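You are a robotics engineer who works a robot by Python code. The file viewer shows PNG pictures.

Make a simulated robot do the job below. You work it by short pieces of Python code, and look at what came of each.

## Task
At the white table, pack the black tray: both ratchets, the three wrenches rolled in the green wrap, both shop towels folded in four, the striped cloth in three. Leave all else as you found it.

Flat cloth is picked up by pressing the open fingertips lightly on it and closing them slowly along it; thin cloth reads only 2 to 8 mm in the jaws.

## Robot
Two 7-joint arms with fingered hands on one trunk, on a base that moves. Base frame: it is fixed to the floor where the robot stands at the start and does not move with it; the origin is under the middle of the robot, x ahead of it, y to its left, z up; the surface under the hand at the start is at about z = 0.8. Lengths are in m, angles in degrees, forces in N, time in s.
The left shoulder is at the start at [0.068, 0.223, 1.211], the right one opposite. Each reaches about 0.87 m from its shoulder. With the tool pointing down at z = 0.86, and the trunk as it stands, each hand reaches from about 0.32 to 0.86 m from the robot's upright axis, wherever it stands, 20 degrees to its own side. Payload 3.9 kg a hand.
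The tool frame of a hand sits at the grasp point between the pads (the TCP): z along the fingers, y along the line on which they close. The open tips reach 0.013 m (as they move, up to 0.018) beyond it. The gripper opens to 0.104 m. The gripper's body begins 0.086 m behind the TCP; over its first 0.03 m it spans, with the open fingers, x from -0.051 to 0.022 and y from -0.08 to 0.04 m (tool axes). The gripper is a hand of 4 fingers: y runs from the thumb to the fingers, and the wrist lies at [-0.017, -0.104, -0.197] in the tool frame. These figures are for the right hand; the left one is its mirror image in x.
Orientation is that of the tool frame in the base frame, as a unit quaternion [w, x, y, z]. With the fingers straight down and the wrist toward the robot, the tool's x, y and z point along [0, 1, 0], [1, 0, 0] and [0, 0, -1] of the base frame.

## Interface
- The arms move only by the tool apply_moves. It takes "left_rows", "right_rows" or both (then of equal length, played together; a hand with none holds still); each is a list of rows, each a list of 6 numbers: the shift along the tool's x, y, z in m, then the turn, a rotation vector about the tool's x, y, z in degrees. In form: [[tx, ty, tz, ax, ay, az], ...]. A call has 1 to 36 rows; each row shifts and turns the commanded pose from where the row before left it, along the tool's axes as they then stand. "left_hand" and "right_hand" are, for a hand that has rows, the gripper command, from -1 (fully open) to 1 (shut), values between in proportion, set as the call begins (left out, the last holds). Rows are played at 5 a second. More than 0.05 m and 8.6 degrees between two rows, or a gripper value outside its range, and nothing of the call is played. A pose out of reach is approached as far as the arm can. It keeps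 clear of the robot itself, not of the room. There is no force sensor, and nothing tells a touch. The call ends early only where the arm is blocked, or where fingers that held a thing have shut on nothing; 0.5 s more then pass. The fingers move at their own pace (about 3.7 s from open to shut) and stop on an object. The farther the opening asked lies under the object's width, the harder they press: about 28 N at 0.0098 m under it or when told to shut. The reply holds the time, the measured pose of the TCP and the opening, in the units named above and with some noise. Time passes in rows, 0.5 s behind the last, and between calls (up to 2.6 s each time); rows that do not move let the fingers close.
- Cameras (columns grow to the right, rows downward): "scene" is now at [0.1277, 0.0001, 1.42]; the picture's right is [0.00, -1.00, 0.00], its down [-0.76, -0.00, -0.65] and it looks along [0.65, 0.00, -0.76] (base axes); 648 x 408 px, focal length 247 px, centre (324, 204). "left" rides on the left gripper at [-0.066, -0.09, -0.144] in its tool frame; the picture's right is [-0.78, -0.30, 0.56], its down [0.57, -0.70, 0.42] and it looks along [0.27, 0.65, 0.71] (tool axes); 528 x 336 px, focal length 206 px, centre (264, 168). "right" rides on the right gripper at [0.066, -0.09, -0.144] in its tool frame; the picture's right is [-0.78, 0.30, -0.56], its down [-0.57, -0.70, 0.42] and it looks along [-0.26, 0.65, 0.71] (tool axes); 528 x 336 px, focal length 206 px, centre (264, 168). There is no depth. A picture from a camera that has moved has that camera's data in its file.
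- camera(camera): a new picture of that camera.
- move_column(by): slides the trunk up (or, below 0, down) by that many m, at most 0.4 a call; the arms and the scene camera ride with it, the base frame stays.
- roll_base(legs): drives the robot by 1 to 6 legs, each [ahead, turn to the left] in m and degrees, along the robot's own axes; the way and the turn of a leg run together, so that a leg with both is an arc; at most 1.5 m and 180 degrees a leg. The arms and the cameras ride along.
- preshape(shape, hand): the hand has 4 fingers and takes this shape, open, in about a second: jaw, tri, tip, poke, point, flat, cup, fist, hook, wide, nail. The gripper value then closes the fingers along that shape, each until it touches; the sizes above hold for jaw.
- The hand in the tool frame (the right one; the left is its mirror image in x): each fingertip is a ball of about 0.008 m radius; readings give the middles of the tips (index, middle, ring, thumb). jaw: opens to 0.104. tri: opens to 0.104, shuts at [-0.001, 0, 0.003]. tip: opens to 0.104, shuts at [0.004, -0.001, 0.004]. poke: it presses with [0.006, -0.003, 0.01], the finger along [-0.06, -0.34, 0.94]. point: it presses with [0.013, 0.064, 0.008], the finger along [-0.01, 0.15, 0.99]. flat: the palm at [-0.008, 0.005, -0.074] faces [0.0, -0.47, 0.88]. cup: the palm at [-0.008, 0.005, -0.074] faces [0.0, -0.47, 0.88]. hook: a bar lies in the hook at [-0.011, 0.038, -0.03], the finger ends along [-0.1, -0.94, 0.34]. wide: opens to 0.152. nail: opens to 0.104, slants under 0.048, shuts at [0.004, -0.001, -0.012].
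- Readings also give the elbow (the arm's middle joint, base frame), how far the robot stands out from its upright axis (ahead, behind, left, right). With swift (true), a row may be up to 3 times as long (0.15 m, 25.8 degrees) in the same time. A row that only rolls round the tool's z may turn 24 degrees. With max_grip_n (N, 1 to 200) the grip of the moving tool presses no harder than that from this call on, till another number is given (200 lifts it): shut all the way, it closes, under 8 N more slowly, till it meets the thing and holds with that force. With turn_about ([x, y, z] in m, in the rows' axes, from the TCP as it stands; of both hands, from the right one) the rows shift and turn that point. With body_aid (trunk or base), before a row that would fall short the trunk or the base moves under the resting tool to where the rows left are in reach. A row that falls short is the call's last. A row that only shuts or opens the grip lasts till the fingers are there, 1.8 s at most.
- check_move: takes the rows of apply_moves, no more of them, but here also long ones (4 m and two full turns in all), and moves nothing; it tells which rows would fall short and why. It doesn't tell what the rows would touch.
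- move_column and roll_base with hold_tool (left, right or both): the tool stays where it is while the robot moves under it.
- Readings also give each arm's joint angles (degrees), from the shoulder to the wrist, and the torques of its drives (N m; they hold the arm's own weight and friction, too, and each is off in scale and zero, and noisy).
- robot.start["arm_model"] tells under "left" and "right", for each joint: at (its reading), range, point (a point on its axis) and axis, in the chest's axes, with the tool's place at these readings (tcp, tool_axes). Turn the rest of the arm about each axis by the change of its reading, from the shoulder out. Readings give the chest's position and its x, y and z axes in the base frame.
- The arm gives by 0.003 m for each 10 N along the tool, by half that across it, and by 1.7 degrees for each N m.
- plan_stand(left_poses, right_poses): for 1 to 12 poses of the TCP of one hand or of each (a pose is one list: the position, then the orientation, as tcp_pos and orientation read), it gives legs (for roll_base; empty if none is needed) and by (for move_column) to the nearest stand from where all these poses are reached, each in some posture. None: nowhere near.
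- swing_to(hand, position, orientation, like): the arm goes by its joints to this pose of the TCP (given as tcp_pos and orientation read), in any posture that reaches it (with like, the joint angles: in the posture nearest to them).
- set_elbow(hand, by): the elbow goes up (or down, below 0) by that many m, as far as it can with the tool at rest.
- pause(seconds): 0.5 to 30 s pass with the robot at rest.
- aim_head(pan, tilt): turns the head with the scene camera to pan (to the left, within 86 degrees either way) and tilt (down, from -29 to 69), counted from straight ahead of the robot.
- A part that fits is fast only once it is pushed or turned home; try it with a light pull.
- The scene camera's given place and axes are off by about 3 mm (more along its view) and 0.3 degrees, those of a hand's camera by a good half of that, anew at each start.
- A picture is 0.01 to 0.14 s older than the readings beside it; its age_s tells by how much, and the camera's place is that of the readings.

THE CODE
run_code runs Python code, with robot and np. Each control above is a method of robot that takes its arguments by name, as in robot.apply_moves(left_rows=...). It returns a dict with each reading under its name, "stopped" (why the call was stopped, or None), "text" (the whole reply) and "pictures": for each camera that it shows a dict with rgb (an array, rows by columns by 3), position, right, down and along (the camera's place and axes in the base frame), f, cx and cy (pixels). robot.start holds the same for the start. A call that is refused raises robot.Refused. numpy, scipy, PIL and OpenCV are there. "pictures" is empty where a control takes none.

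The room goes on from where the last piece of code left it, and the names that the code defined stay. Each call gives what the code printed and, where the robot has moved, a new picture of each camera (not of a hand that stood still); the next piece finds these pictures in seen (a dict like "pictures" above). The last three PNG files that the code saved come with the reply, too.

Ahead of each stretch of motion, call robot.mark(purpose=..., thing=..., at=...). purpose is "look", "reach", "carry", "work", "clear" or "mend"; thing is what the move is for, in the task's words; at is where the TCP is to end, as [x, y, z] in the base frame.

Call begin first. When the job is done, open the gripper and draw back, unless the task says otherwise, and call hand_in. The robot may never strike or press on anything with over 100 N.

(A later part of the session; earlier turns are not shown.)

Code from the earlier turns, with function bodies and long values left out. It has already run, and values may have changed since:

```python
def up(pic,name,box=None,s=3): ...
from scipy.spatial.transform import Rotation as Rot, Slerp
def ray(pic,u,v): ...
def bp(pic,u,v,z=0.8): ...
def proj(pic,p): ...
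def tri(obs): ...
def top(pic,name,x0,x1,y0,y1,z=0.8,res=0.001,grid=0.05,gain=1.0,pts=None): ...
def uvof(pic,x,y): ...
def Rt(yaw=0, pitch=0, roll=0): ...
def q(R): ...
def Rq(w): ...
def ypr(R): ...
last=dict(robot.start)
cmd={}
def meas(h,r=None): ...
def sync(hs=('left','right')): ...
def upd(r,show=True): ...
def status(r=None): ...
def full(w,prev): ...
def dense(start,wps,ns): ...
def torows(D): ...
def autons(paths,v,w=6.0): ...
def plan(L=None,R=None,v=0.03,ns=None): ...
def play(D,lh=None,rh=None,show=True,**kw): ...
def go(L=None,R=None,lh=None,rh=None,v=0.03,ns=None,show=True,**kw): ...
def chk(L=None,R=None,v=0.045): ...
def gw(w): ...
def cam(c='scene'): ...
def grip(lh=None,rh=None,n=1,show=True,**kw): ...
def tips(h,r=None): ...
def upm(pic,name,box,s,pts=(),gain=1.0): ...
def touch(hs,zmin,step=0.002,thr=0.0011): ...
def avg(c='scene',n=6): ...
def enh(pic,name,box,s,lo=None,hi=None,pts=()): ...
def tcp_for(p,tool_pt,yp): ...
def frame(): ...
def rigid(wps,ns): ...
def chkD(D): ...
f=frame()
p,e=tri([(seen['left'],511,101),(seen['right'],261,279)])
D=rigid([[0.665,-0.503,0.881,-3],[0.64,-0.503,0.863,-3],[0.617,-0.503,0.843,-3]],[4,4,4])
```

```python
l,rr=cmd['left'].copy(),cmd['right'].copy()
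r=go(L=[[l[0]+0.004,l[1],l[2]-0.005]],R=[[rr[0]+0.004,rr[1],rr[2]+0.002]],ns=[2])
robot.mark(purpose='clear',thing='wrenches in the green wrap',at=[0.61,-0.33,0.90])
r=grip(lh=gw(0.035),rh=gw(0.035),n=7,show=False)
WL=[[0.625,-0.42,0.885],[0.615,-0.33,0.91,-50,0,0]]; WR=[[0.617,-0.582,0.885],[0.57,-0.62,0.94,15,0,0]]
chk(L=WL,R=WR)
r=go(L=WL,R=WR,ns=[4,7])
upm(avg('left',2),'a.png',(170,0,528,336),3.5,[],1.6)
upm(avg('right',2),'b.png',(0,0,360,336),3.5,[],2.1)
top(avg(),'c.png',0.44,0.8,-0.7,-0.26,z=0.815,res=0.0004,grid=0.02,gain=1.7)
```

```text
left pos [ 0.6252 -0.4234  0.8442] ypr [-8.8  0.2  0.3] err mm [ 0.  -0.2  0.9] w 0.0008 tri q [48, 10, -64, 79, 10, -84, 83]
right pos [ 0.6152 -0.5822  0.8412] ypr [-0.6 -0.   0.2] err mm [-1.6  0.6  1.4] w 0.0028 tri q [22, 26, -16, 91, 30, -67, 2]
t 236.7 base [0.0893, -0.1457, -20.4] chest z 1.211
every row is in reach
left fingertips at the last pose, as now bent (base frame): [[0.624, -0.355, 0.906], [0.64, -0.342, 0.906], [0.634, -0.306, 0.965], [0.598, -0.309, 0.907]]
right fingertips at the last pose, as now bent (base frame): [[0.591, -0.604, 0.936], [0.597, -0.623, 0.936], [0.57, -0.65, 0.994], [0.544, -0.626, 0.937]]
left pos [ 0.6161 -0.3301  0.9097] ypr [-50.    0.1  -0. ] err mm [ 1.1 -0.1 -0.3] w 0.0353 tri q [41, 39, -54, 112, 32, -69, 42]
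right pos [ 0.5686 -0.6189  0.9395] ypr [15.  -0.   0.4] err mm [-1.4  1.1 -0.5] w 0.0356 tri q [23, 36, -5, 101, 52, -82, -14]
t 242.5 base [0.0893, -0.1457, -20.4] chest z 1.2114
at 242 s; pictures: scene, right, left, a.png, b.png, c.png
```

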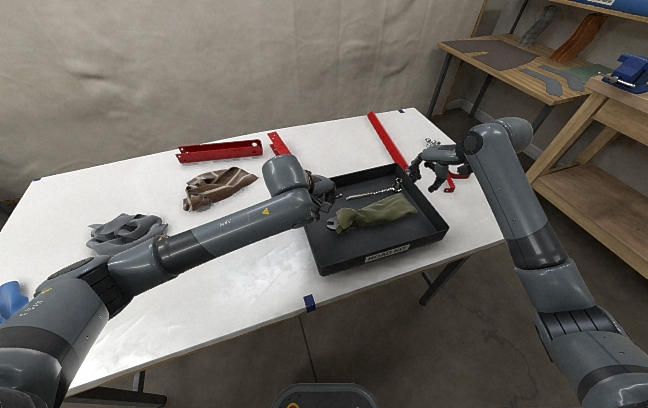

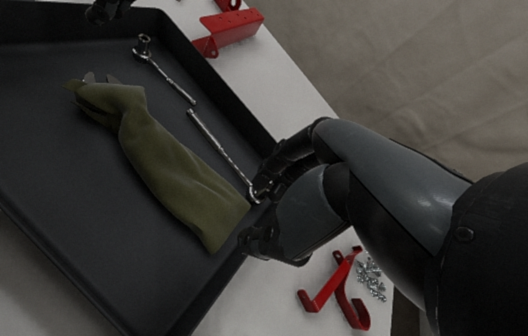

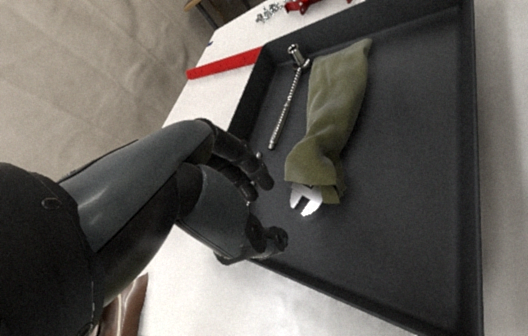

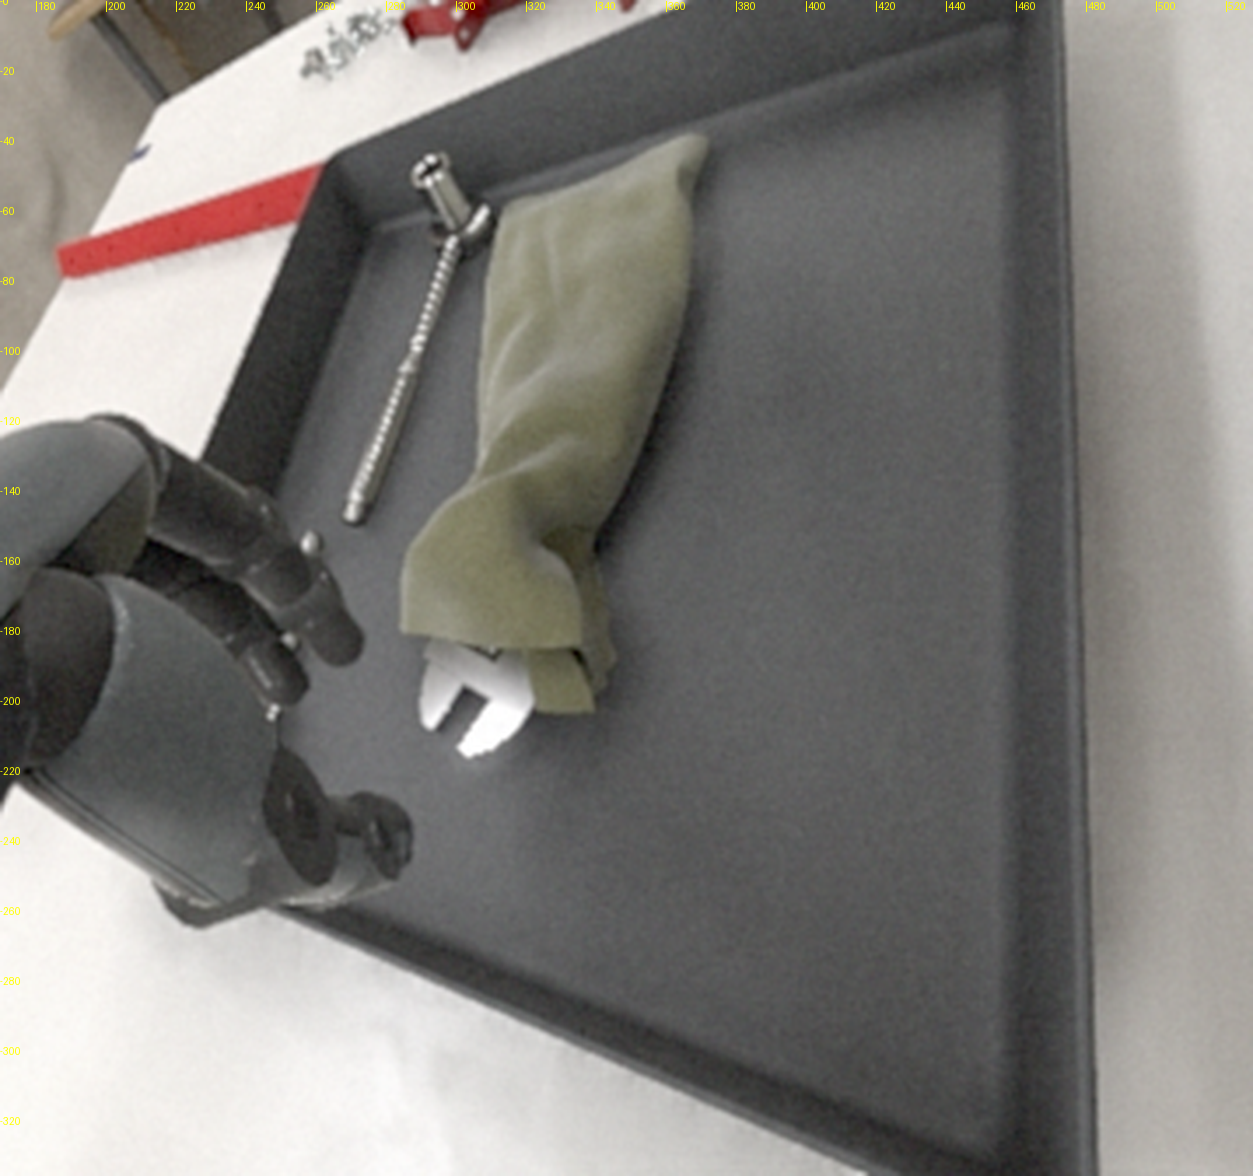

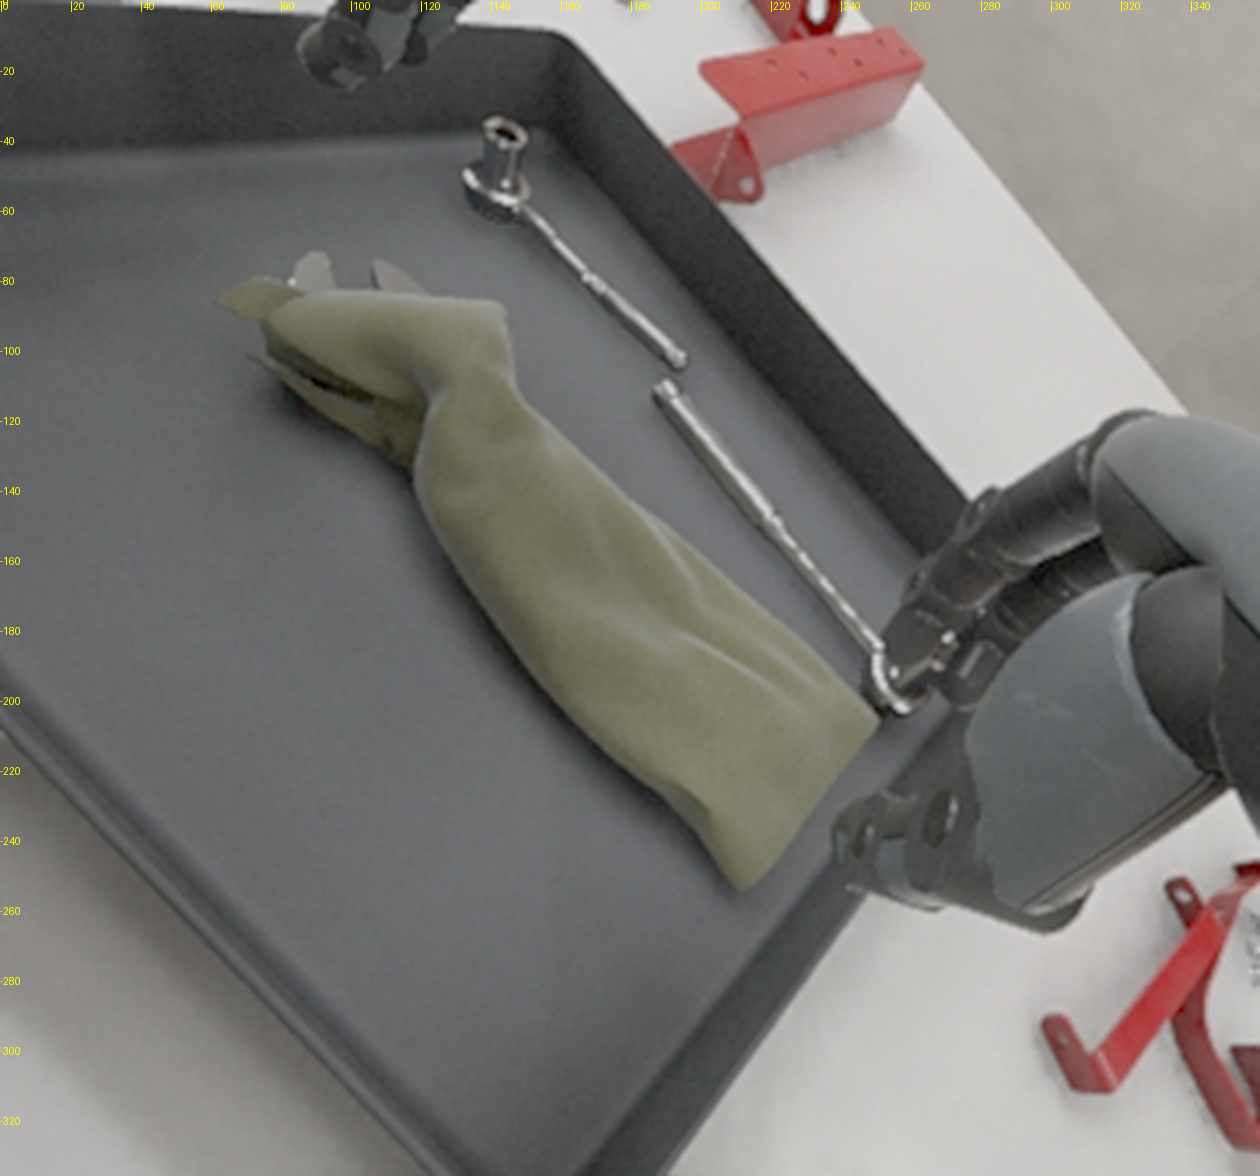

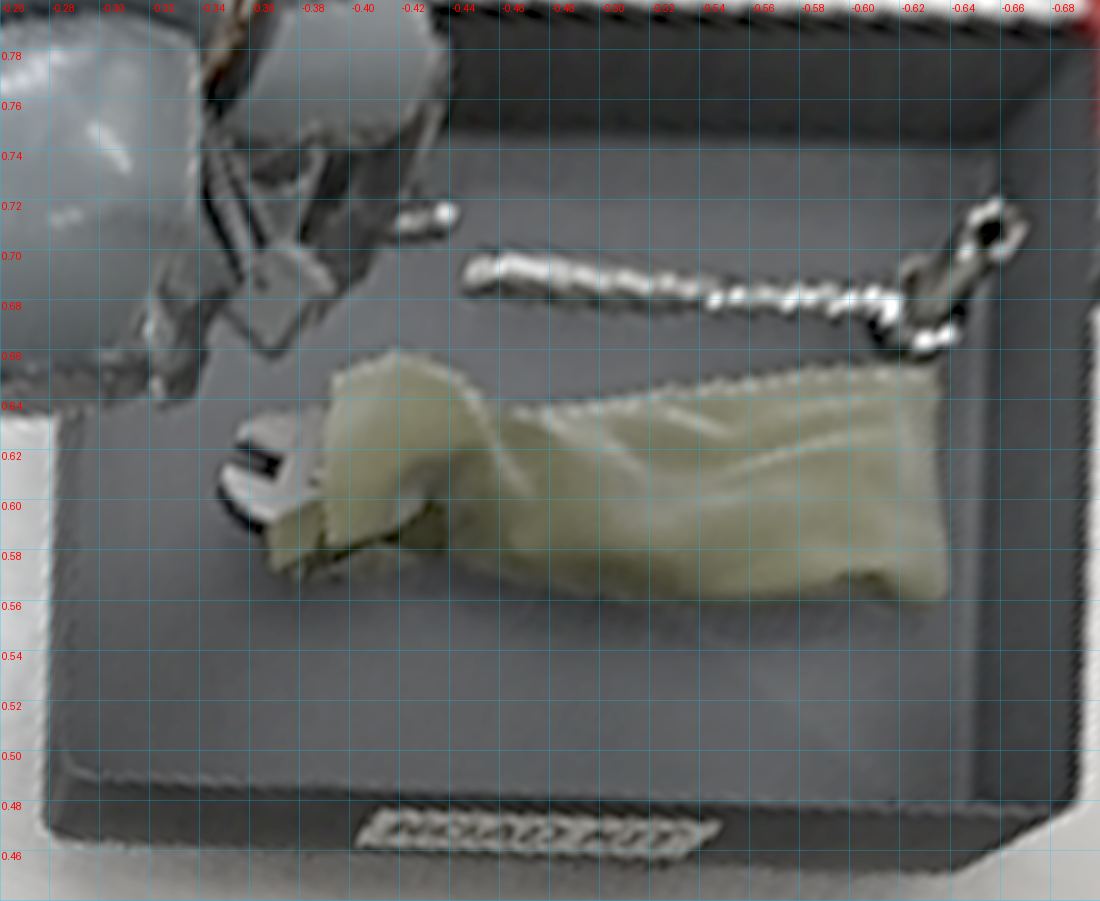

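```python
robot.mark(purpose='mend',thing='adjustable wrench',at=[0.55,-0.33,0.83])
upd(robot.preshape(shape='point',hand='right'),False)
print(last['right_fingertips'])
pt=np.array([0.013,0.064,0.0])
for ro in (30,-30): print(ro,Rt(0,0,ro).apply([0,0,-1]))
```

```text
[[0.0127, 0.0675, -0.002], [-0.0113, -0.0086, -0.0506], [-0.03, -0.0099, -0.0551], [0.0202, 0.0319, -0.0255]]
30 [ 0.        -0.5        0.8660254]
-30 [0.        0.5       0.8660254]
at 244 s; pictures: scene, right
```

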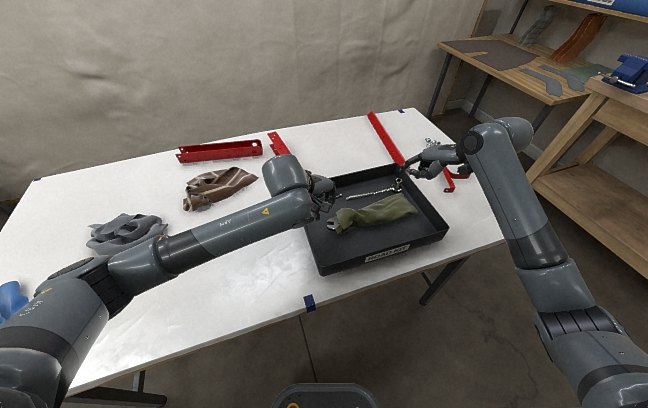

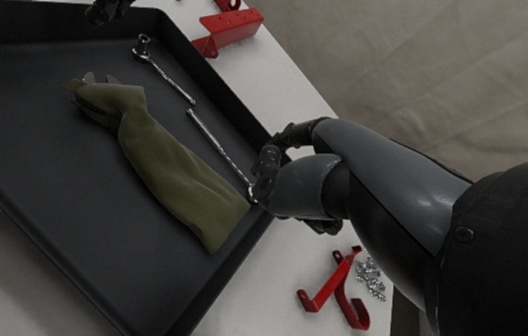

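```python
pt=np.array([0.0127,0.0675,-0.002])
p1=tcp_for([0.615,-0.40,0.93],pt,[5,-8,-12]); p2=tcp_for([0.615,-0.334,0.865],pt,[0,-10,-20])
WL=[[0.58,-0.15,0.96,-45,0,0],[0.55,0.06,0.97,-40,0,0]]; WR=[p1,p2]
chk(L=WL,R=WR)
r=go(L=WL,R=WR,ns=[8,6])
print(tips('right'))
H=avg('right',3)
top(H,'a.png',0.52,0.72,-0.52,-0.26,z=0.818,res=0.00025,grid=0.01,gain=1.8,pts=tips('right'))
```

```text
left hand would fall short: row 9, 10, 11, 12 (row 9: the arm would meet the robot's body; short by 0.023 m and 1.0 degrees; another posture of the arm reaches the last pose; with body_aid the robot looks for a place from which the rows are in reach)
left fingertips at the last pose, as now bent (base frame): [[0.563, 0.037, 0.965], [0.576, 0.053, 0.965], [0.564, 0.088, 1.023], [0.529, 0.078, 0.966]]
right fingertips at the last pose, as now bent (base frame): [[0.614, -0.333, 0.866], [0.549, -0.339, 0.932], [0.549, -0.355, 0.943], [0.582, -0.318, 0.892]]
left pos [ 0.5661 -0.0505  0.9643] ypr [-42.5   0.1  -0. ] err mm [  16.1 -110.5   -5.7] w 0.0353 tri q [1, -10, 8, 144, 10, -111, -27]
right pos [ 0.5483 -0.3727  0.9127] ypr [  1.8  -9.3 -16.7] err mm [ -0.7 -26.1  33.6] w 0.096 point q [28, 21, -46, 115, 8, -100, 27]
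t 247.8 base [0.0893, -0.1457, -20.4] chest z 1.2116
[[ 0.60975988 -0.35879189  0.89873798]
 [ 0.55034873 -0.36672529  0.96977421]
 [ 0.54975093 -0.38307813  0.98040753]
 [ 0.5804954  -0.34694937  0.92783377]]
at 248 s; pictures: scene, right, left, a.png
```

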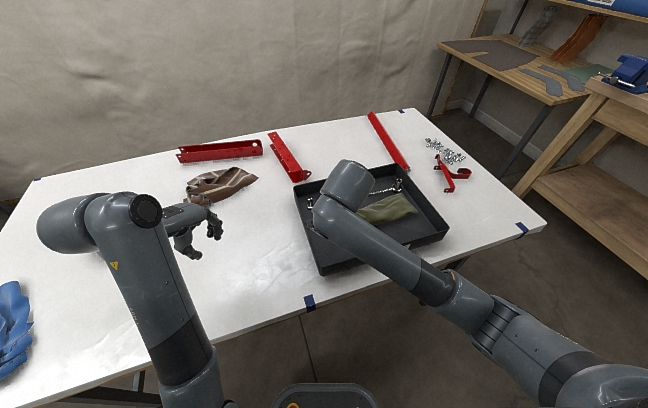

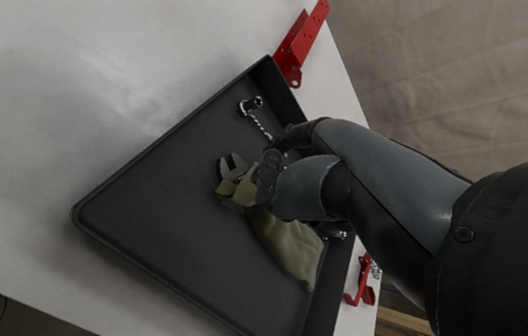

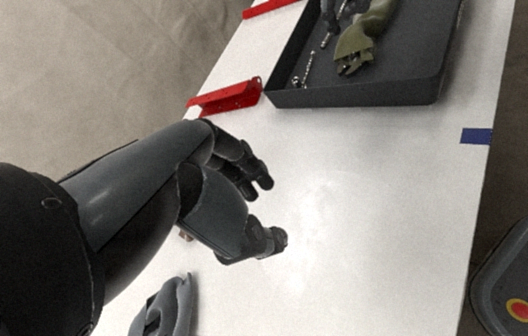

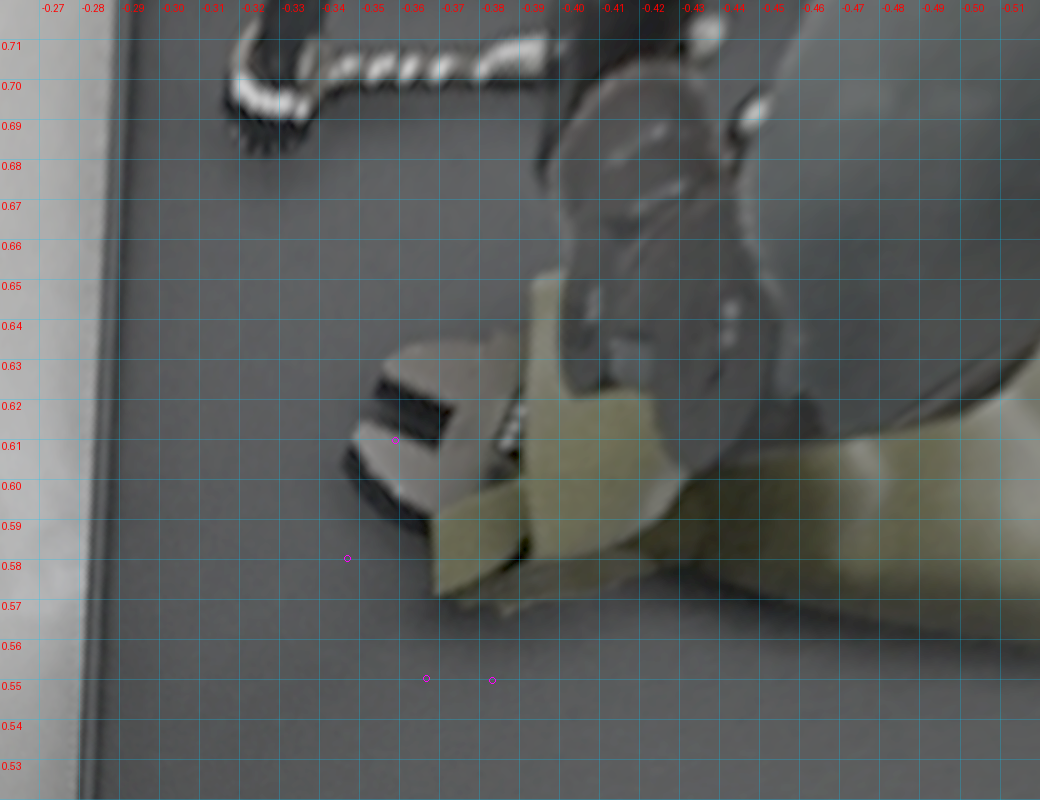

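```python
print([l for l in r['text'].split('\n') if 'short' in l or 'row' in l], r.keys())
sync()
def play(D,lh=None,rh=None,show=True,check=True,**kw):
    if check:
        a={}
        for h,d in D.items():
            if len(d)>37: d=d[np.round(np.linspace(0,len(d)-1,37)).astype(int)]
            a[h+'_rows']=torows(d)
        t=robot.check_move(**a)['text']
        if 'every row is in reach' not in t:
            raise RuntimeError('\n'.join(x for x in t.split('\n') if 'fingertips' not in x))
    n=len(next(iter(D.values())))-1; i=0
    nch=int(np.ceil(n/36)); ch=int(np.ceil(n/nch))
    while i<n:
        j=min(n,i+ch); a=dict(kw)
        for h in D: a[h+'_rows']=torows(D[h][i:j+1])
        if i==0:
            if lh is not None: a['left_hand']=lh
            if rh is not None: a['right_hand']=rh
        r=robot.apply_moves(**a); upd(r,False)
        for h in D: cmd[h]=D[h][j].copy()
        far=max(np.linalg.norm(meas(h)[:3]-cmd[h][:3]) for h in D)>0.012
        if r.get('stopped') or far:
            print('ENDED EARLY:',r.get('stopped'),[l for l in r['text'].split('\n') if 'row' in l]); r['early']=True; sync(list(D)); break
        i=j
    if show: status(r)
    return r
p2=tcp_for([0.617,-0.337,0.868],pt,[0,-10,-20]); p3=tcp_for([0.617,-0.336,0.8165],pt,[0,-10,-20]); p4=tcp_for([0.616,-0.372,0.8165],pt,[0,-10,-32])
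r=go(R=[p2,p3],ns=[3,4])
if np.abs(meas('right')[:3]-cmd['right'][:3]).max()<0.002:
    r=go(R=[p4],ns=[6])
print(tips('right'))
H=avg('right',3)
top(H,'a.png',0.52,0.72,-0.68,-0.26,z=0.818,res=0.0003,grid=0.01,gain=1.8,pts=tips('right'))
upm(avg('left',2),'b.png',(260,0,460,130),6,[],1.6)
```

```text
["left hand out of reach, approached as far as the arm can: row 11 (row 11: the arm would meet the robot's body; short by 0.019 m and 0.0 degrees)"] dict_keys(['stopped', 'text', 'time', 'left_tcp_pos', 'left_orientation', 'left_grip_width', 'left_shape', 'left_fingertips', 'left_joint angles', 'left_joint torques', 'left_elbow', 'left hand out of reach, approached as far as the arm can', 'right_tcp_pos', 'right_orientation', 'right_grip_width', 'right_shape', 'right_fingertips', 'right_joint angles', 'right_joint torques', 'right_elbow', "left joints allow a turn about the tool's z of", "right joints allow a turn about the tool's z of", 'trunk travel left (down, up)', 'robot x, y, heading', 'stands out', 'chest position', 'chest axes', 'head pan, tilt', 'pictures'])
left pos [ 0.5662 -0.0509  0.9644] ypr [-42.5   0.1  -0. ] err mm [ 0.1 -0.4  0.1] w 0.0353 tri q [1, -10, 8, 144, 10, -111, -27]
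right pos [ 0.551  -0.3485  0.83  ] ypr [  0.3 -10.1 -19.8] err mm [ 0.   0.1 -0.6] w 0.096 point q [25, 18, -54, 104, 0, -91, 33]
t 249.6 base [0.0893, -0.1457, -20.4] chest z 1.2116
left pos [ 0.5661 -0.0507  0.9644] ypr [-42.5   0.1  -0. ] err mm [ 0.  -0.2  0.1] w 0.0353 tri q [1, -10, 8, 144, 10, -111, -27]
right pos [ 0.5507 -0.3831  0.8328] ypr [  0.2 -10.  -32. ] err mm [ 0.3  0.7 -0.4] w 0.0 point q [28, 21, -59, 102, -5, -94, 30]
t 251.2 base [0.0893, -0.1457, -20.4] chest z 1.2116
[[ 0.61181536 -0.37233258  0.81506117]
 [ 0.55297783 -0.36243924  0.88632854]
 [ 0.55273802 -0.37546682  0.9008566 ]
 [ 0.58251442 -0.35378919  0.84037556]]
at 251 s; pictures: scene, right, a.png, b.png
```

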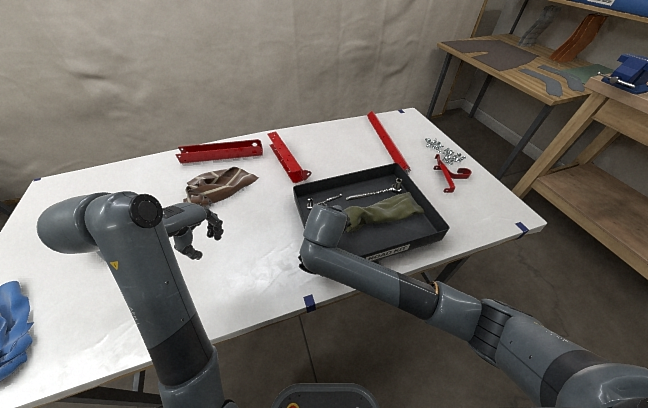

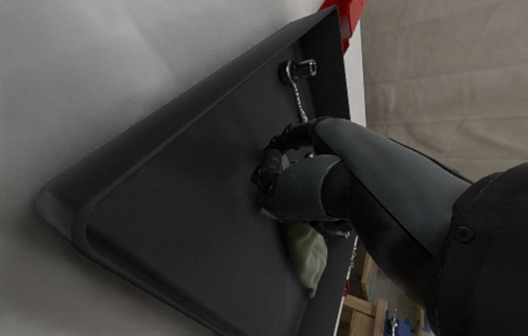

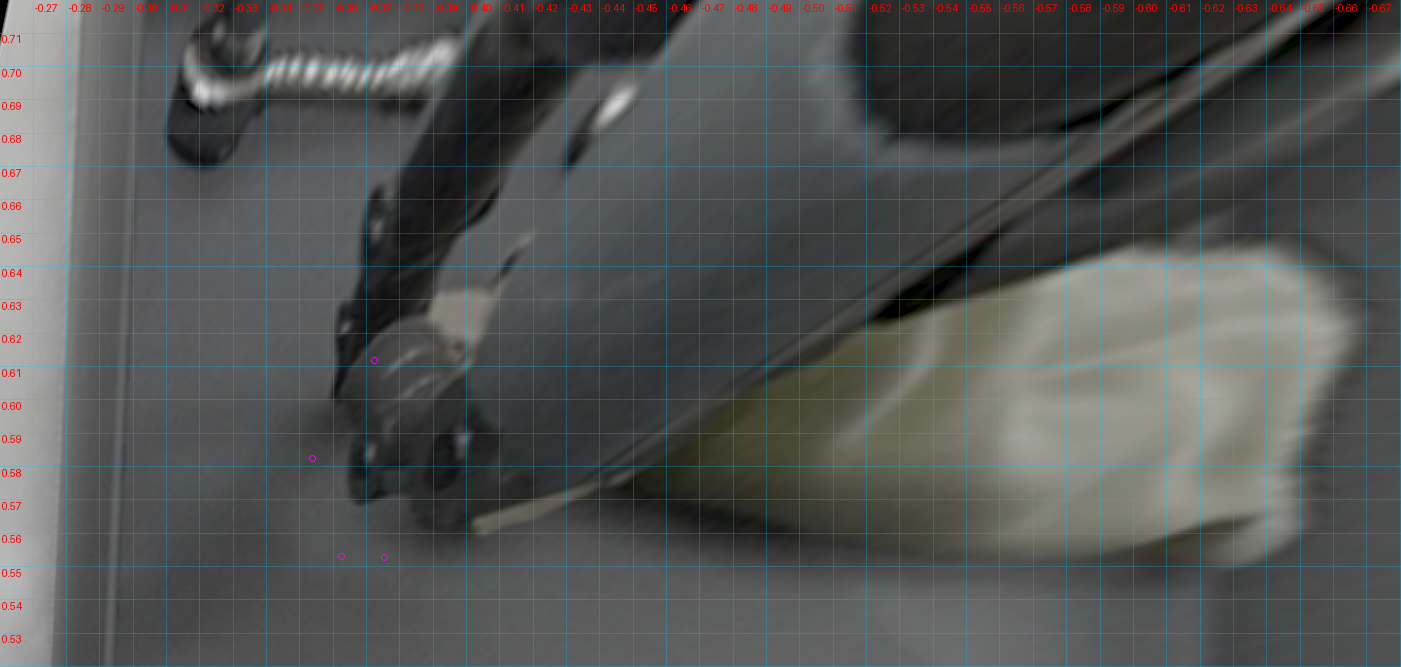

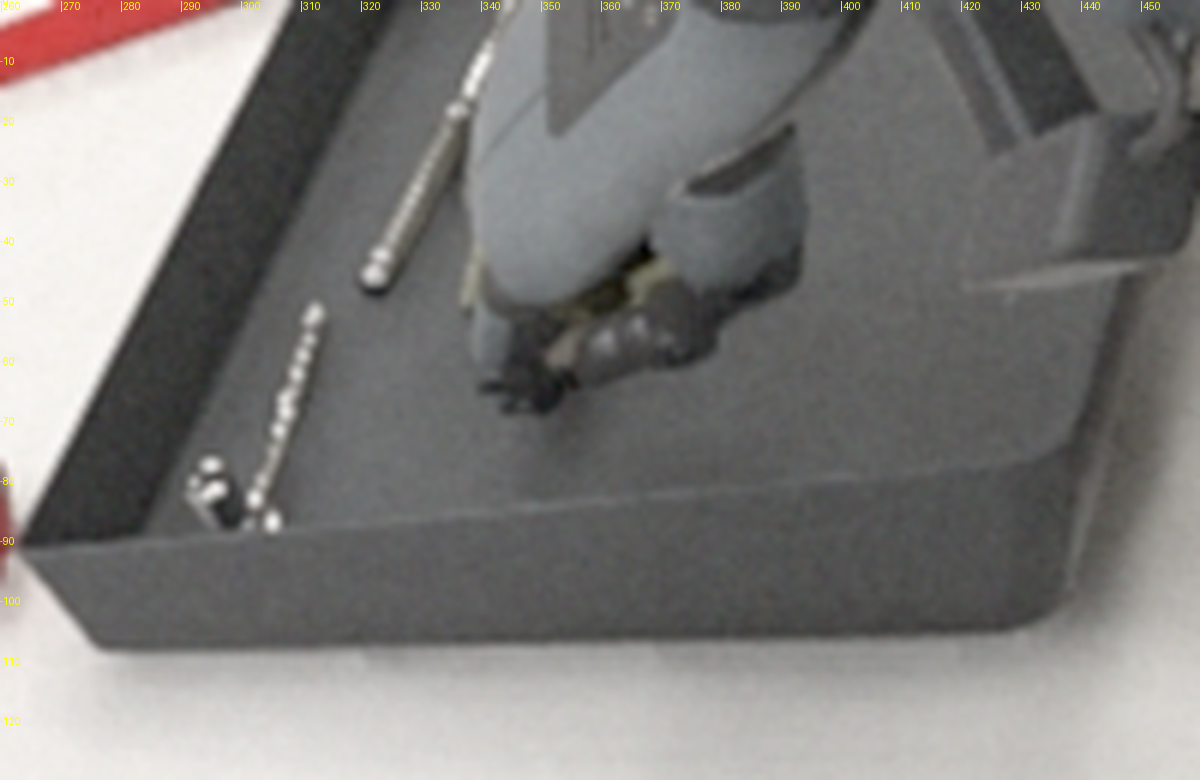

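```python
top(avg(),'a.png',0.44,0.8,-0.7,-0.26,z=0.815,res=0.0004,grid=0.02,gain=1.7,pts=tips('right')[:1])
```

```text
at 251 s; pictures: a.png
```

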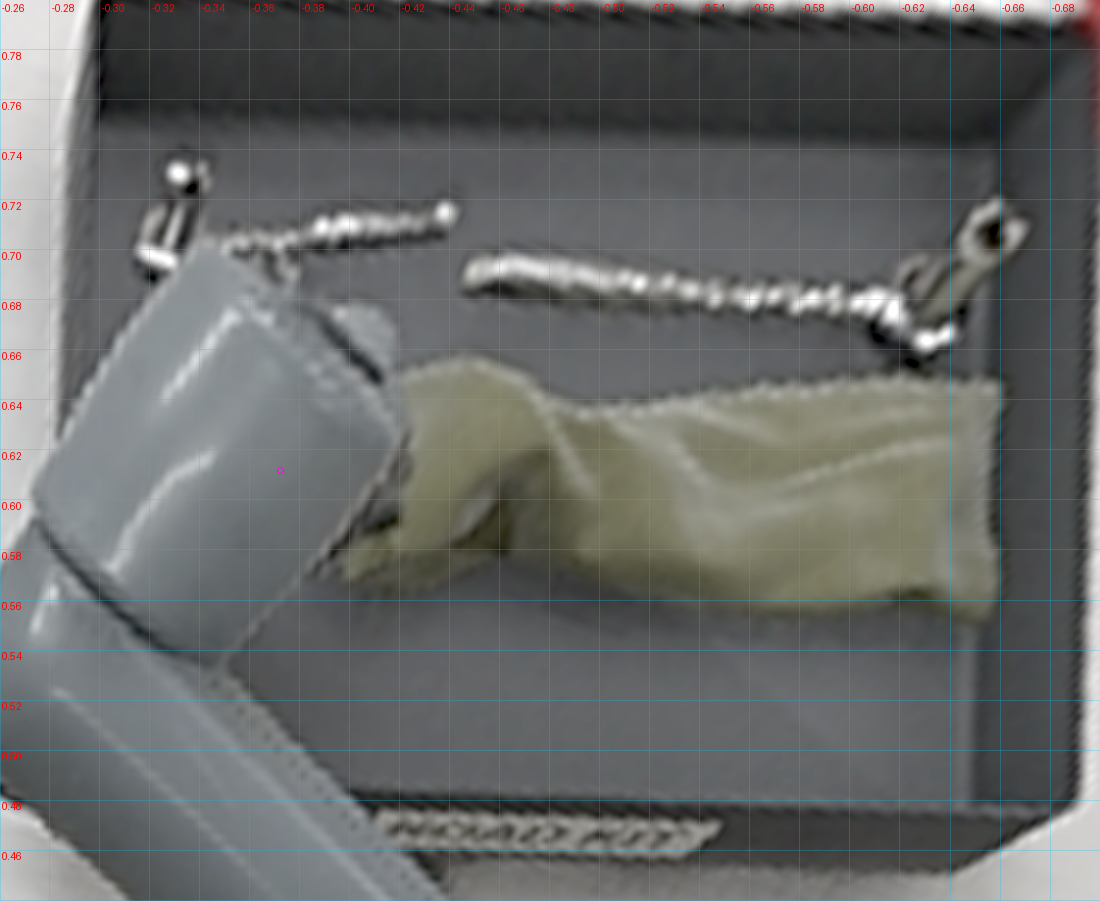

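```python
robot.mark(purpose='mend',thing='green wrap',at=[0.612,-0.448,0.835])
p5=tcp_for([0.614,-0.362,0.86],pt,[0,-8,-24])
r=go(R=[p5,[0.585,-0.41,0.90,0,0,0]],ns=[3,5],show=False)
upd(robot.preshape(shape='tri',hand='right'),False)
r=go(R=[[0.612,-0.45,0.885,0,0,0]],rh=gw(0.042),ns=[10])
H=avg('right',3); Sx=avg()
top(H,'a.png',0.52,0.72,-0.56,-0.26,z=0.825,res=0.00025,grid=0.01,gain=1.9,pts=tips('right'))
upm(H,'b.png',(120,120,340,320),5,tips('right'),2.0)
upm(avg('left',3),'c.png',(260,0,460,130),6,[],1.6)
```

```text
left pos [ 0.5662 -0.0512  0.9645] ypr [-42.5   0.1  -0. ] err mm [ 0.1 -0.7  0.2] w 0.0353 tri q [1, -10, 8, 144, 10, -111, -27]
right pos [ 0.6124 -0.4503  0.8848] ypr [ 0.2 -0.1 -0.2] err mm [ 0.4 -0.3 -0.2] w 0.0406 tri q [23, 25, -31, 105, 22, -75, 22]
t 256.6 base [0.0893, -0.1457, -20.4] chest z 1.2115
at 257 s; pictures: scene, right, a.png, b.png, c.png
```

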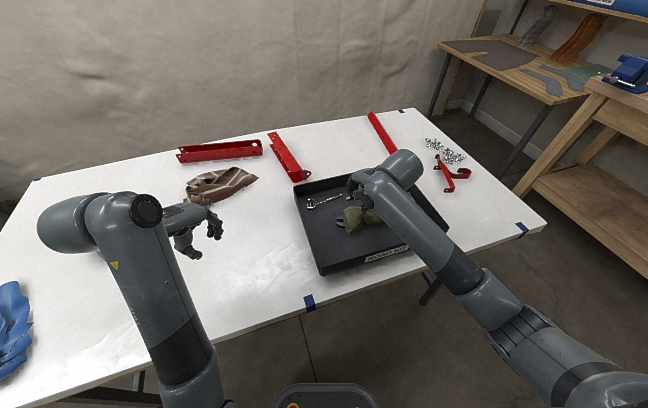

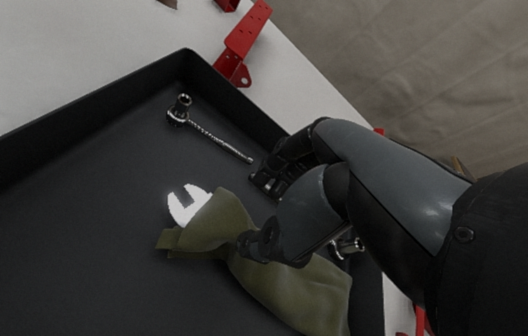

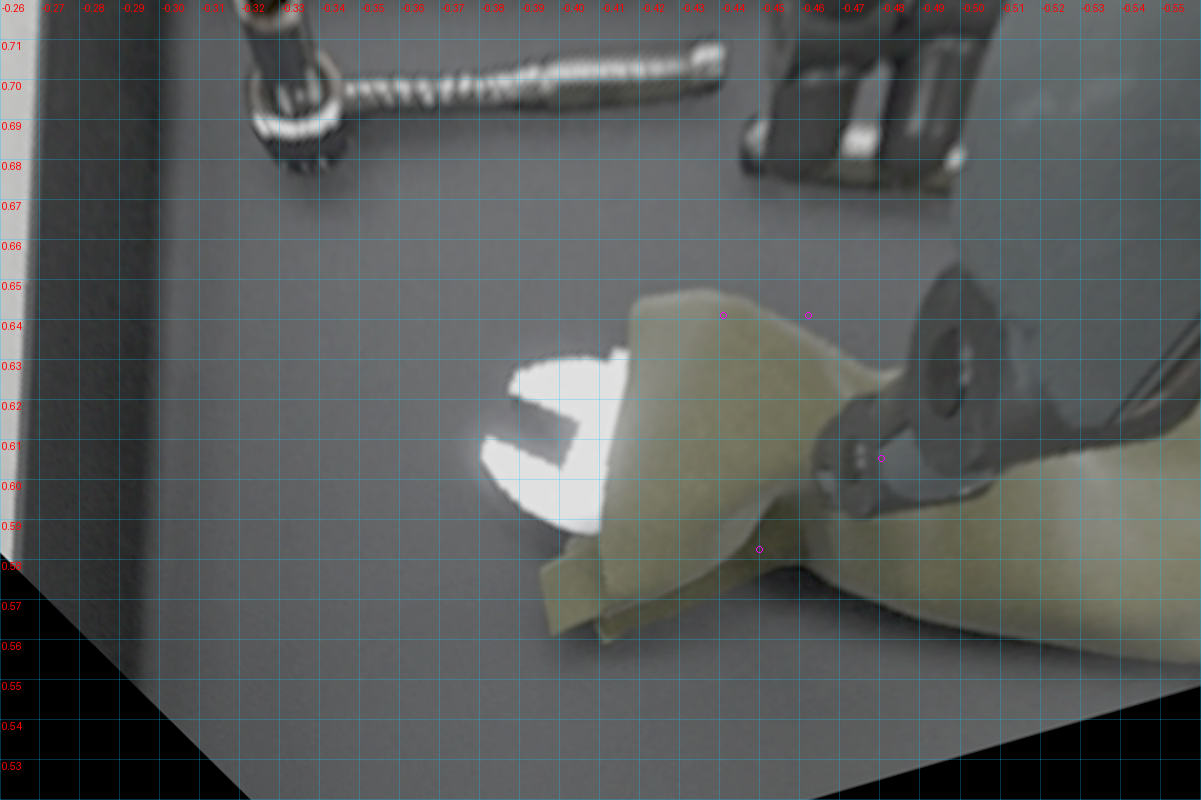

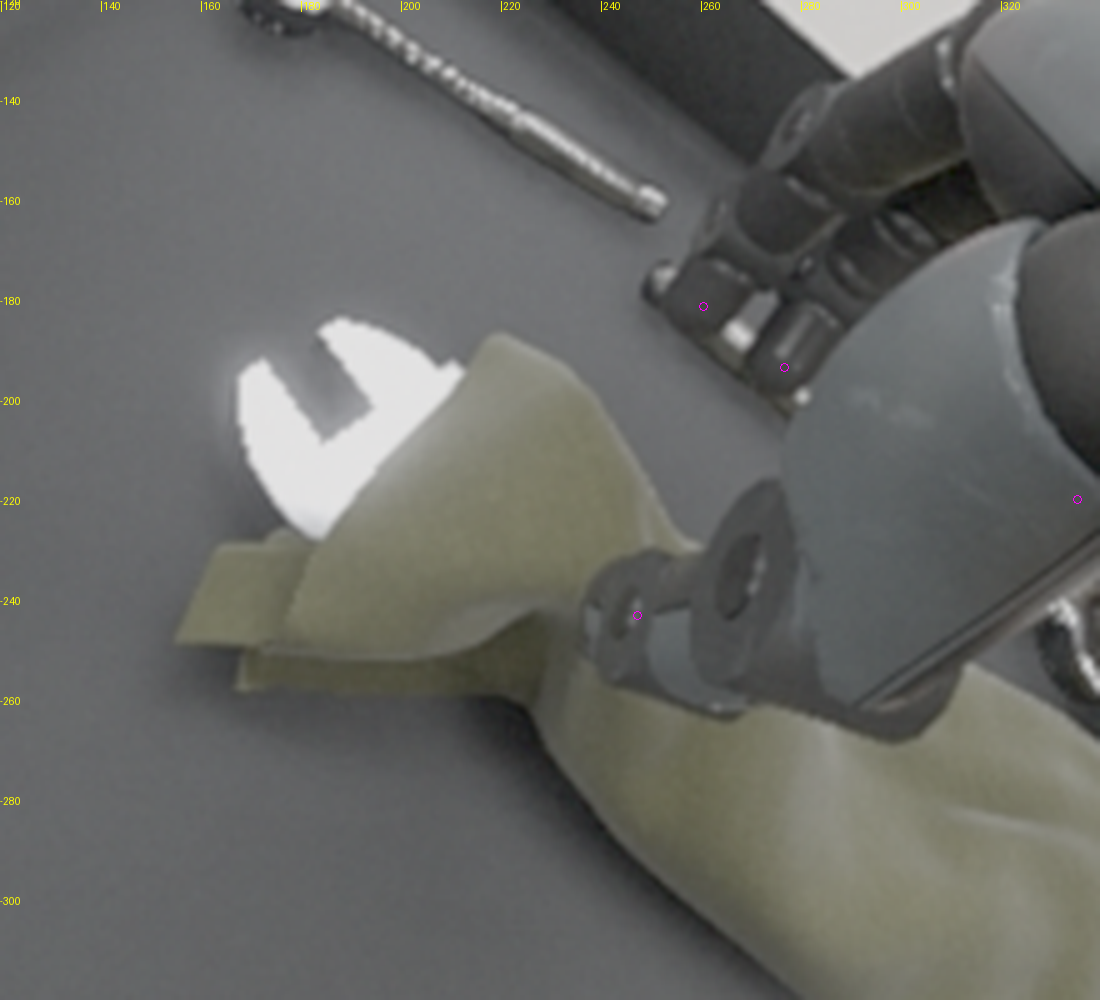

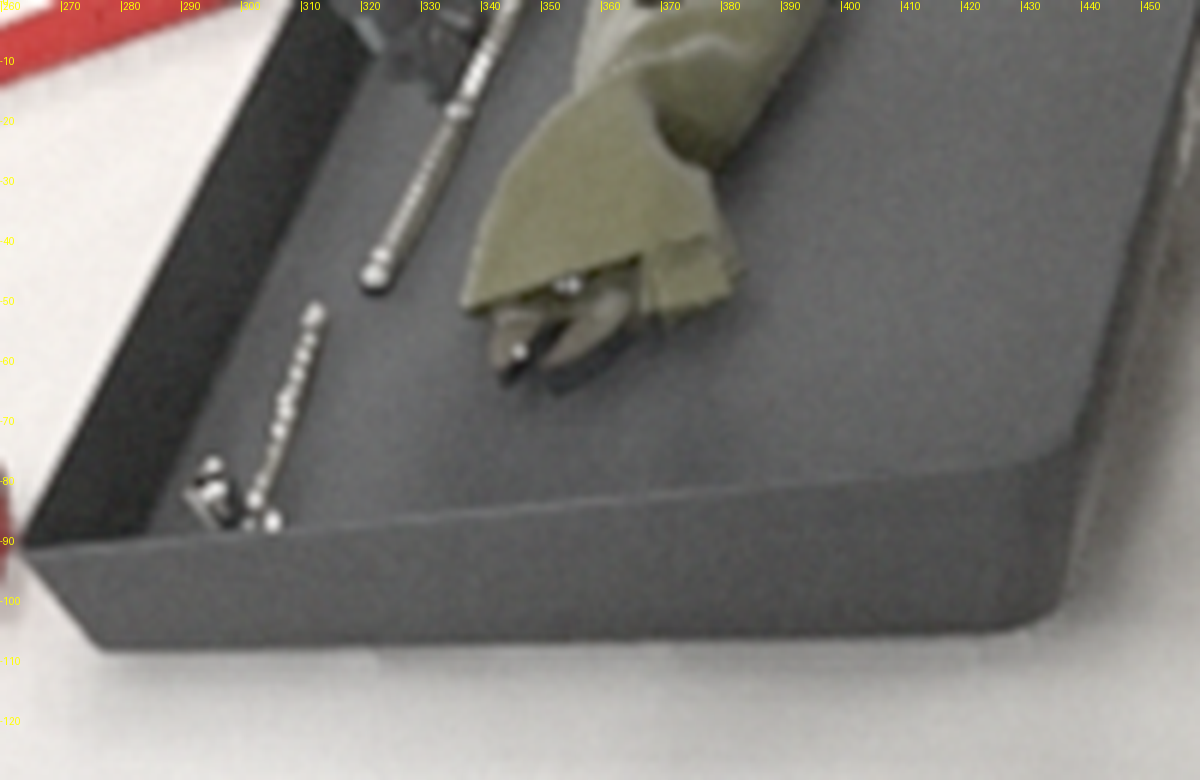

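```python
status()
ps=cam('scene'); pr=cam('right')
up(ps,'s.png',None,2) if False else None
from PIL import Image
Image.fromarray(ps['rgb']).resize((1296,816),Image.LANCZOS).save('s.png')
Image.fromarray(pr['rgb']).resize((1056,672),Image.LANCZOS).save('r.png')
print(tips('right') if 'right' in cmd else tips('R'))
print(cmd)
```

```text
left pos [ 0.5662 -0.0512  0.9645] ypr [-42.5   0.1  -0. ] err mm [ 0.1 -0.7  0.2] w 0.0353 tri q [1, -10, 8, 144, 10, -111, -27]
right pos [ 0.6124 -0.4503  0.8848] ypr [ 0.2 -0.1 -0.2] err mm [ 0.4 -0.3 -0.2] w 0.0406 tri q [23, 25, -31, 105, 22, -75, 22]
t 256.6 base [0.0893, -0.1457, -20.4] chest z 1.2115
[[ 0.64106803 -0.44093558  0.88081983]
 [ 0.64112665 -0.4620387   0.88010933]
 [ 0.60526203 -0.48028972  0.93923791]
 [ 0.58259535 -0.44999525  0.88224066]]
{'left': array([  0.5661    ,  -0.0505    ,   0.9643    , -42.4590061 ,
         0.10488962,  -0.04619734]), 'right': array([ 0.612, -0.45 ,  0.885,  0.   ,  0.   ,  0.   ])}
at 257 s; pictures: s.png, r.png
```

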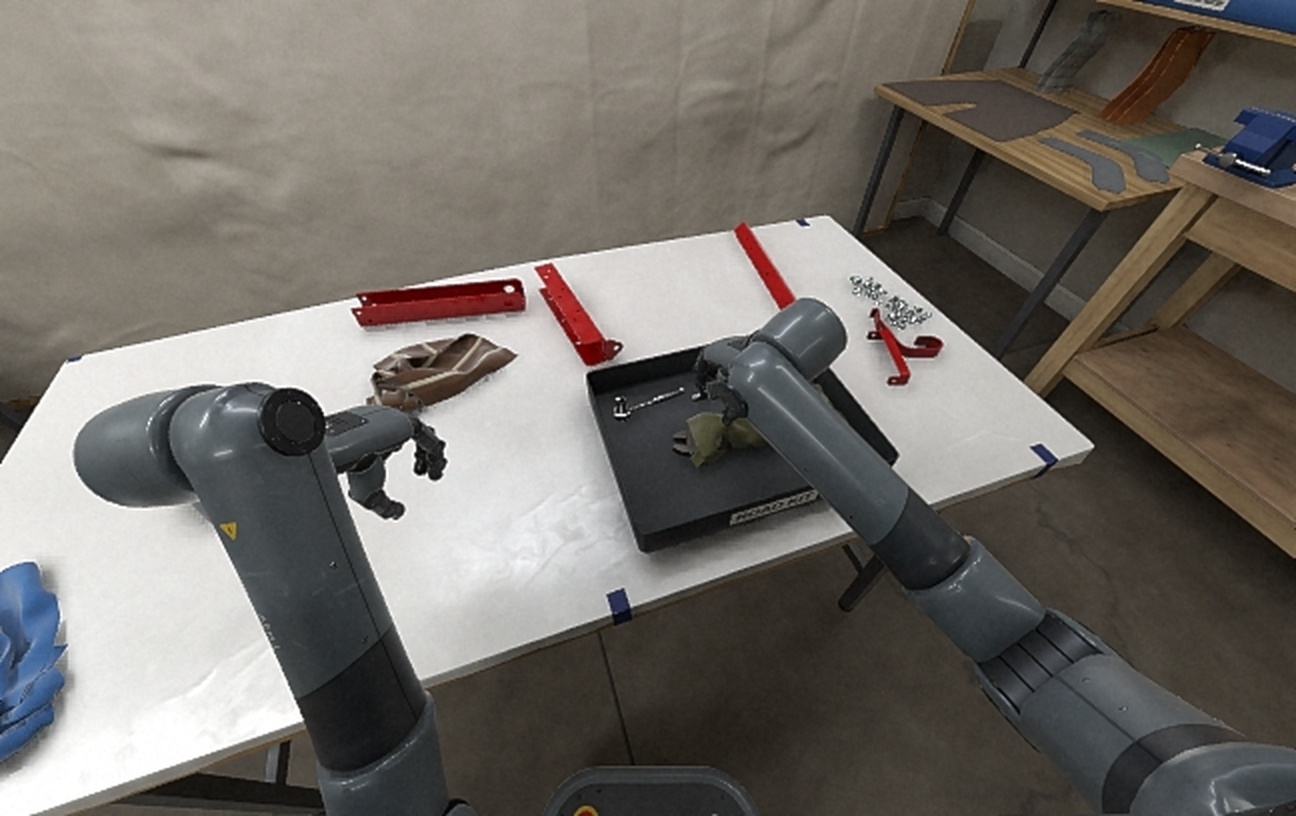

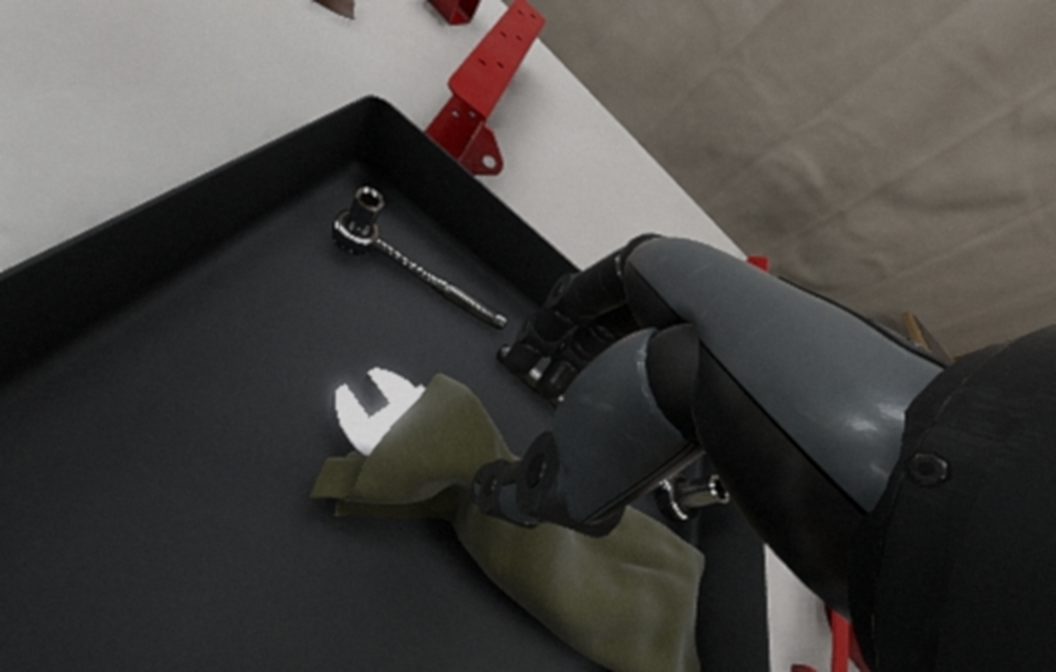

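```python
robot.mark(purpose='mend',thing='green wrap',at=[0.612,-0.447,0.832])
go(R=[[0.611,-0.447,0.845,0,0,0],[0.611,-0.447,0.832,0,0,0]],ns=[2,2])
pr=cam('right'); upm(pr,'r0.png',(130,140,370,330),4,gain=1.6)
grip(rh=1,n=1,max_grip_n=12)
status(); print(tips('right'))
pr=cam('right'); upm(pr,'r1.png',(130,140,370,330),4,gain=1.6)
```

```text
left pos [ 0.5663 -0.0512  0.9645] ypr [-42.5   0.1  -0. ] err mm [ 0.2 -0.7  0.2] w 0.0353 tri q [1, -10, 8, 144, 10, -111, -27]
right pos [ 0.6111 -0.4466  0.8312] ypr [ 0.2 -0.2 -0.2] err mm [ 0.1  0.4 -0.8] w 0.0409 tri q [20, 24, -33, 100, 18, -68, 22]
t 257.7 base [0.0893, -0.1457, -20.4] chest z 1.2115
left pos [ 0.5652 -0.0506  0.9648] ypr [-42.5   0.1  -0. ] err mm [-0.9 -0.1  0.5] w 0.0353 tri q [1, -10, 8, 144, 10, -111, -27]
right pos [ 0.6115 -0.4471  0.8348] ypr [ 0.2  0.1 -0.2] err mm [ 0.5 -0.1  2.8] w 0.0056 tri q [20, 24, -33, 100, 18, -68, 22]
t 260.3 base [0.0893, -0.1457, -20.4] chest z 1.2113
left pos [ 0.5652 -0.0506  0.9648] ypr [-42.5   0.1  -0. ] err mm [-0.9 -0.1  0.5] w 0.0353 tri q [1, -10, 8, 144, 10, -111, -27]
right pos [ 0.6115 -0.4471  0.8348] ypr [ 0.2  0.1 -0.2] err mm [ 0.5 -0.1  2.8] w 0.0056 tri q [20, 24, -33, 100, 18, -68, 22]
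t 260.3 base [0.0893, -0.1457, -20.4] chest z 1.2113
[[ 0.62318514 -0.4394869   0.83008426]
 [ 0.61263576 -0.45820989  0.8317487 ]
 [ 0.6047027  -0.47746862  0.89391974]
 [ 0.60010403 -0.44773906  0.83318651]]
at 262 s; pictures: scene, right, r0.png, r1.png
```

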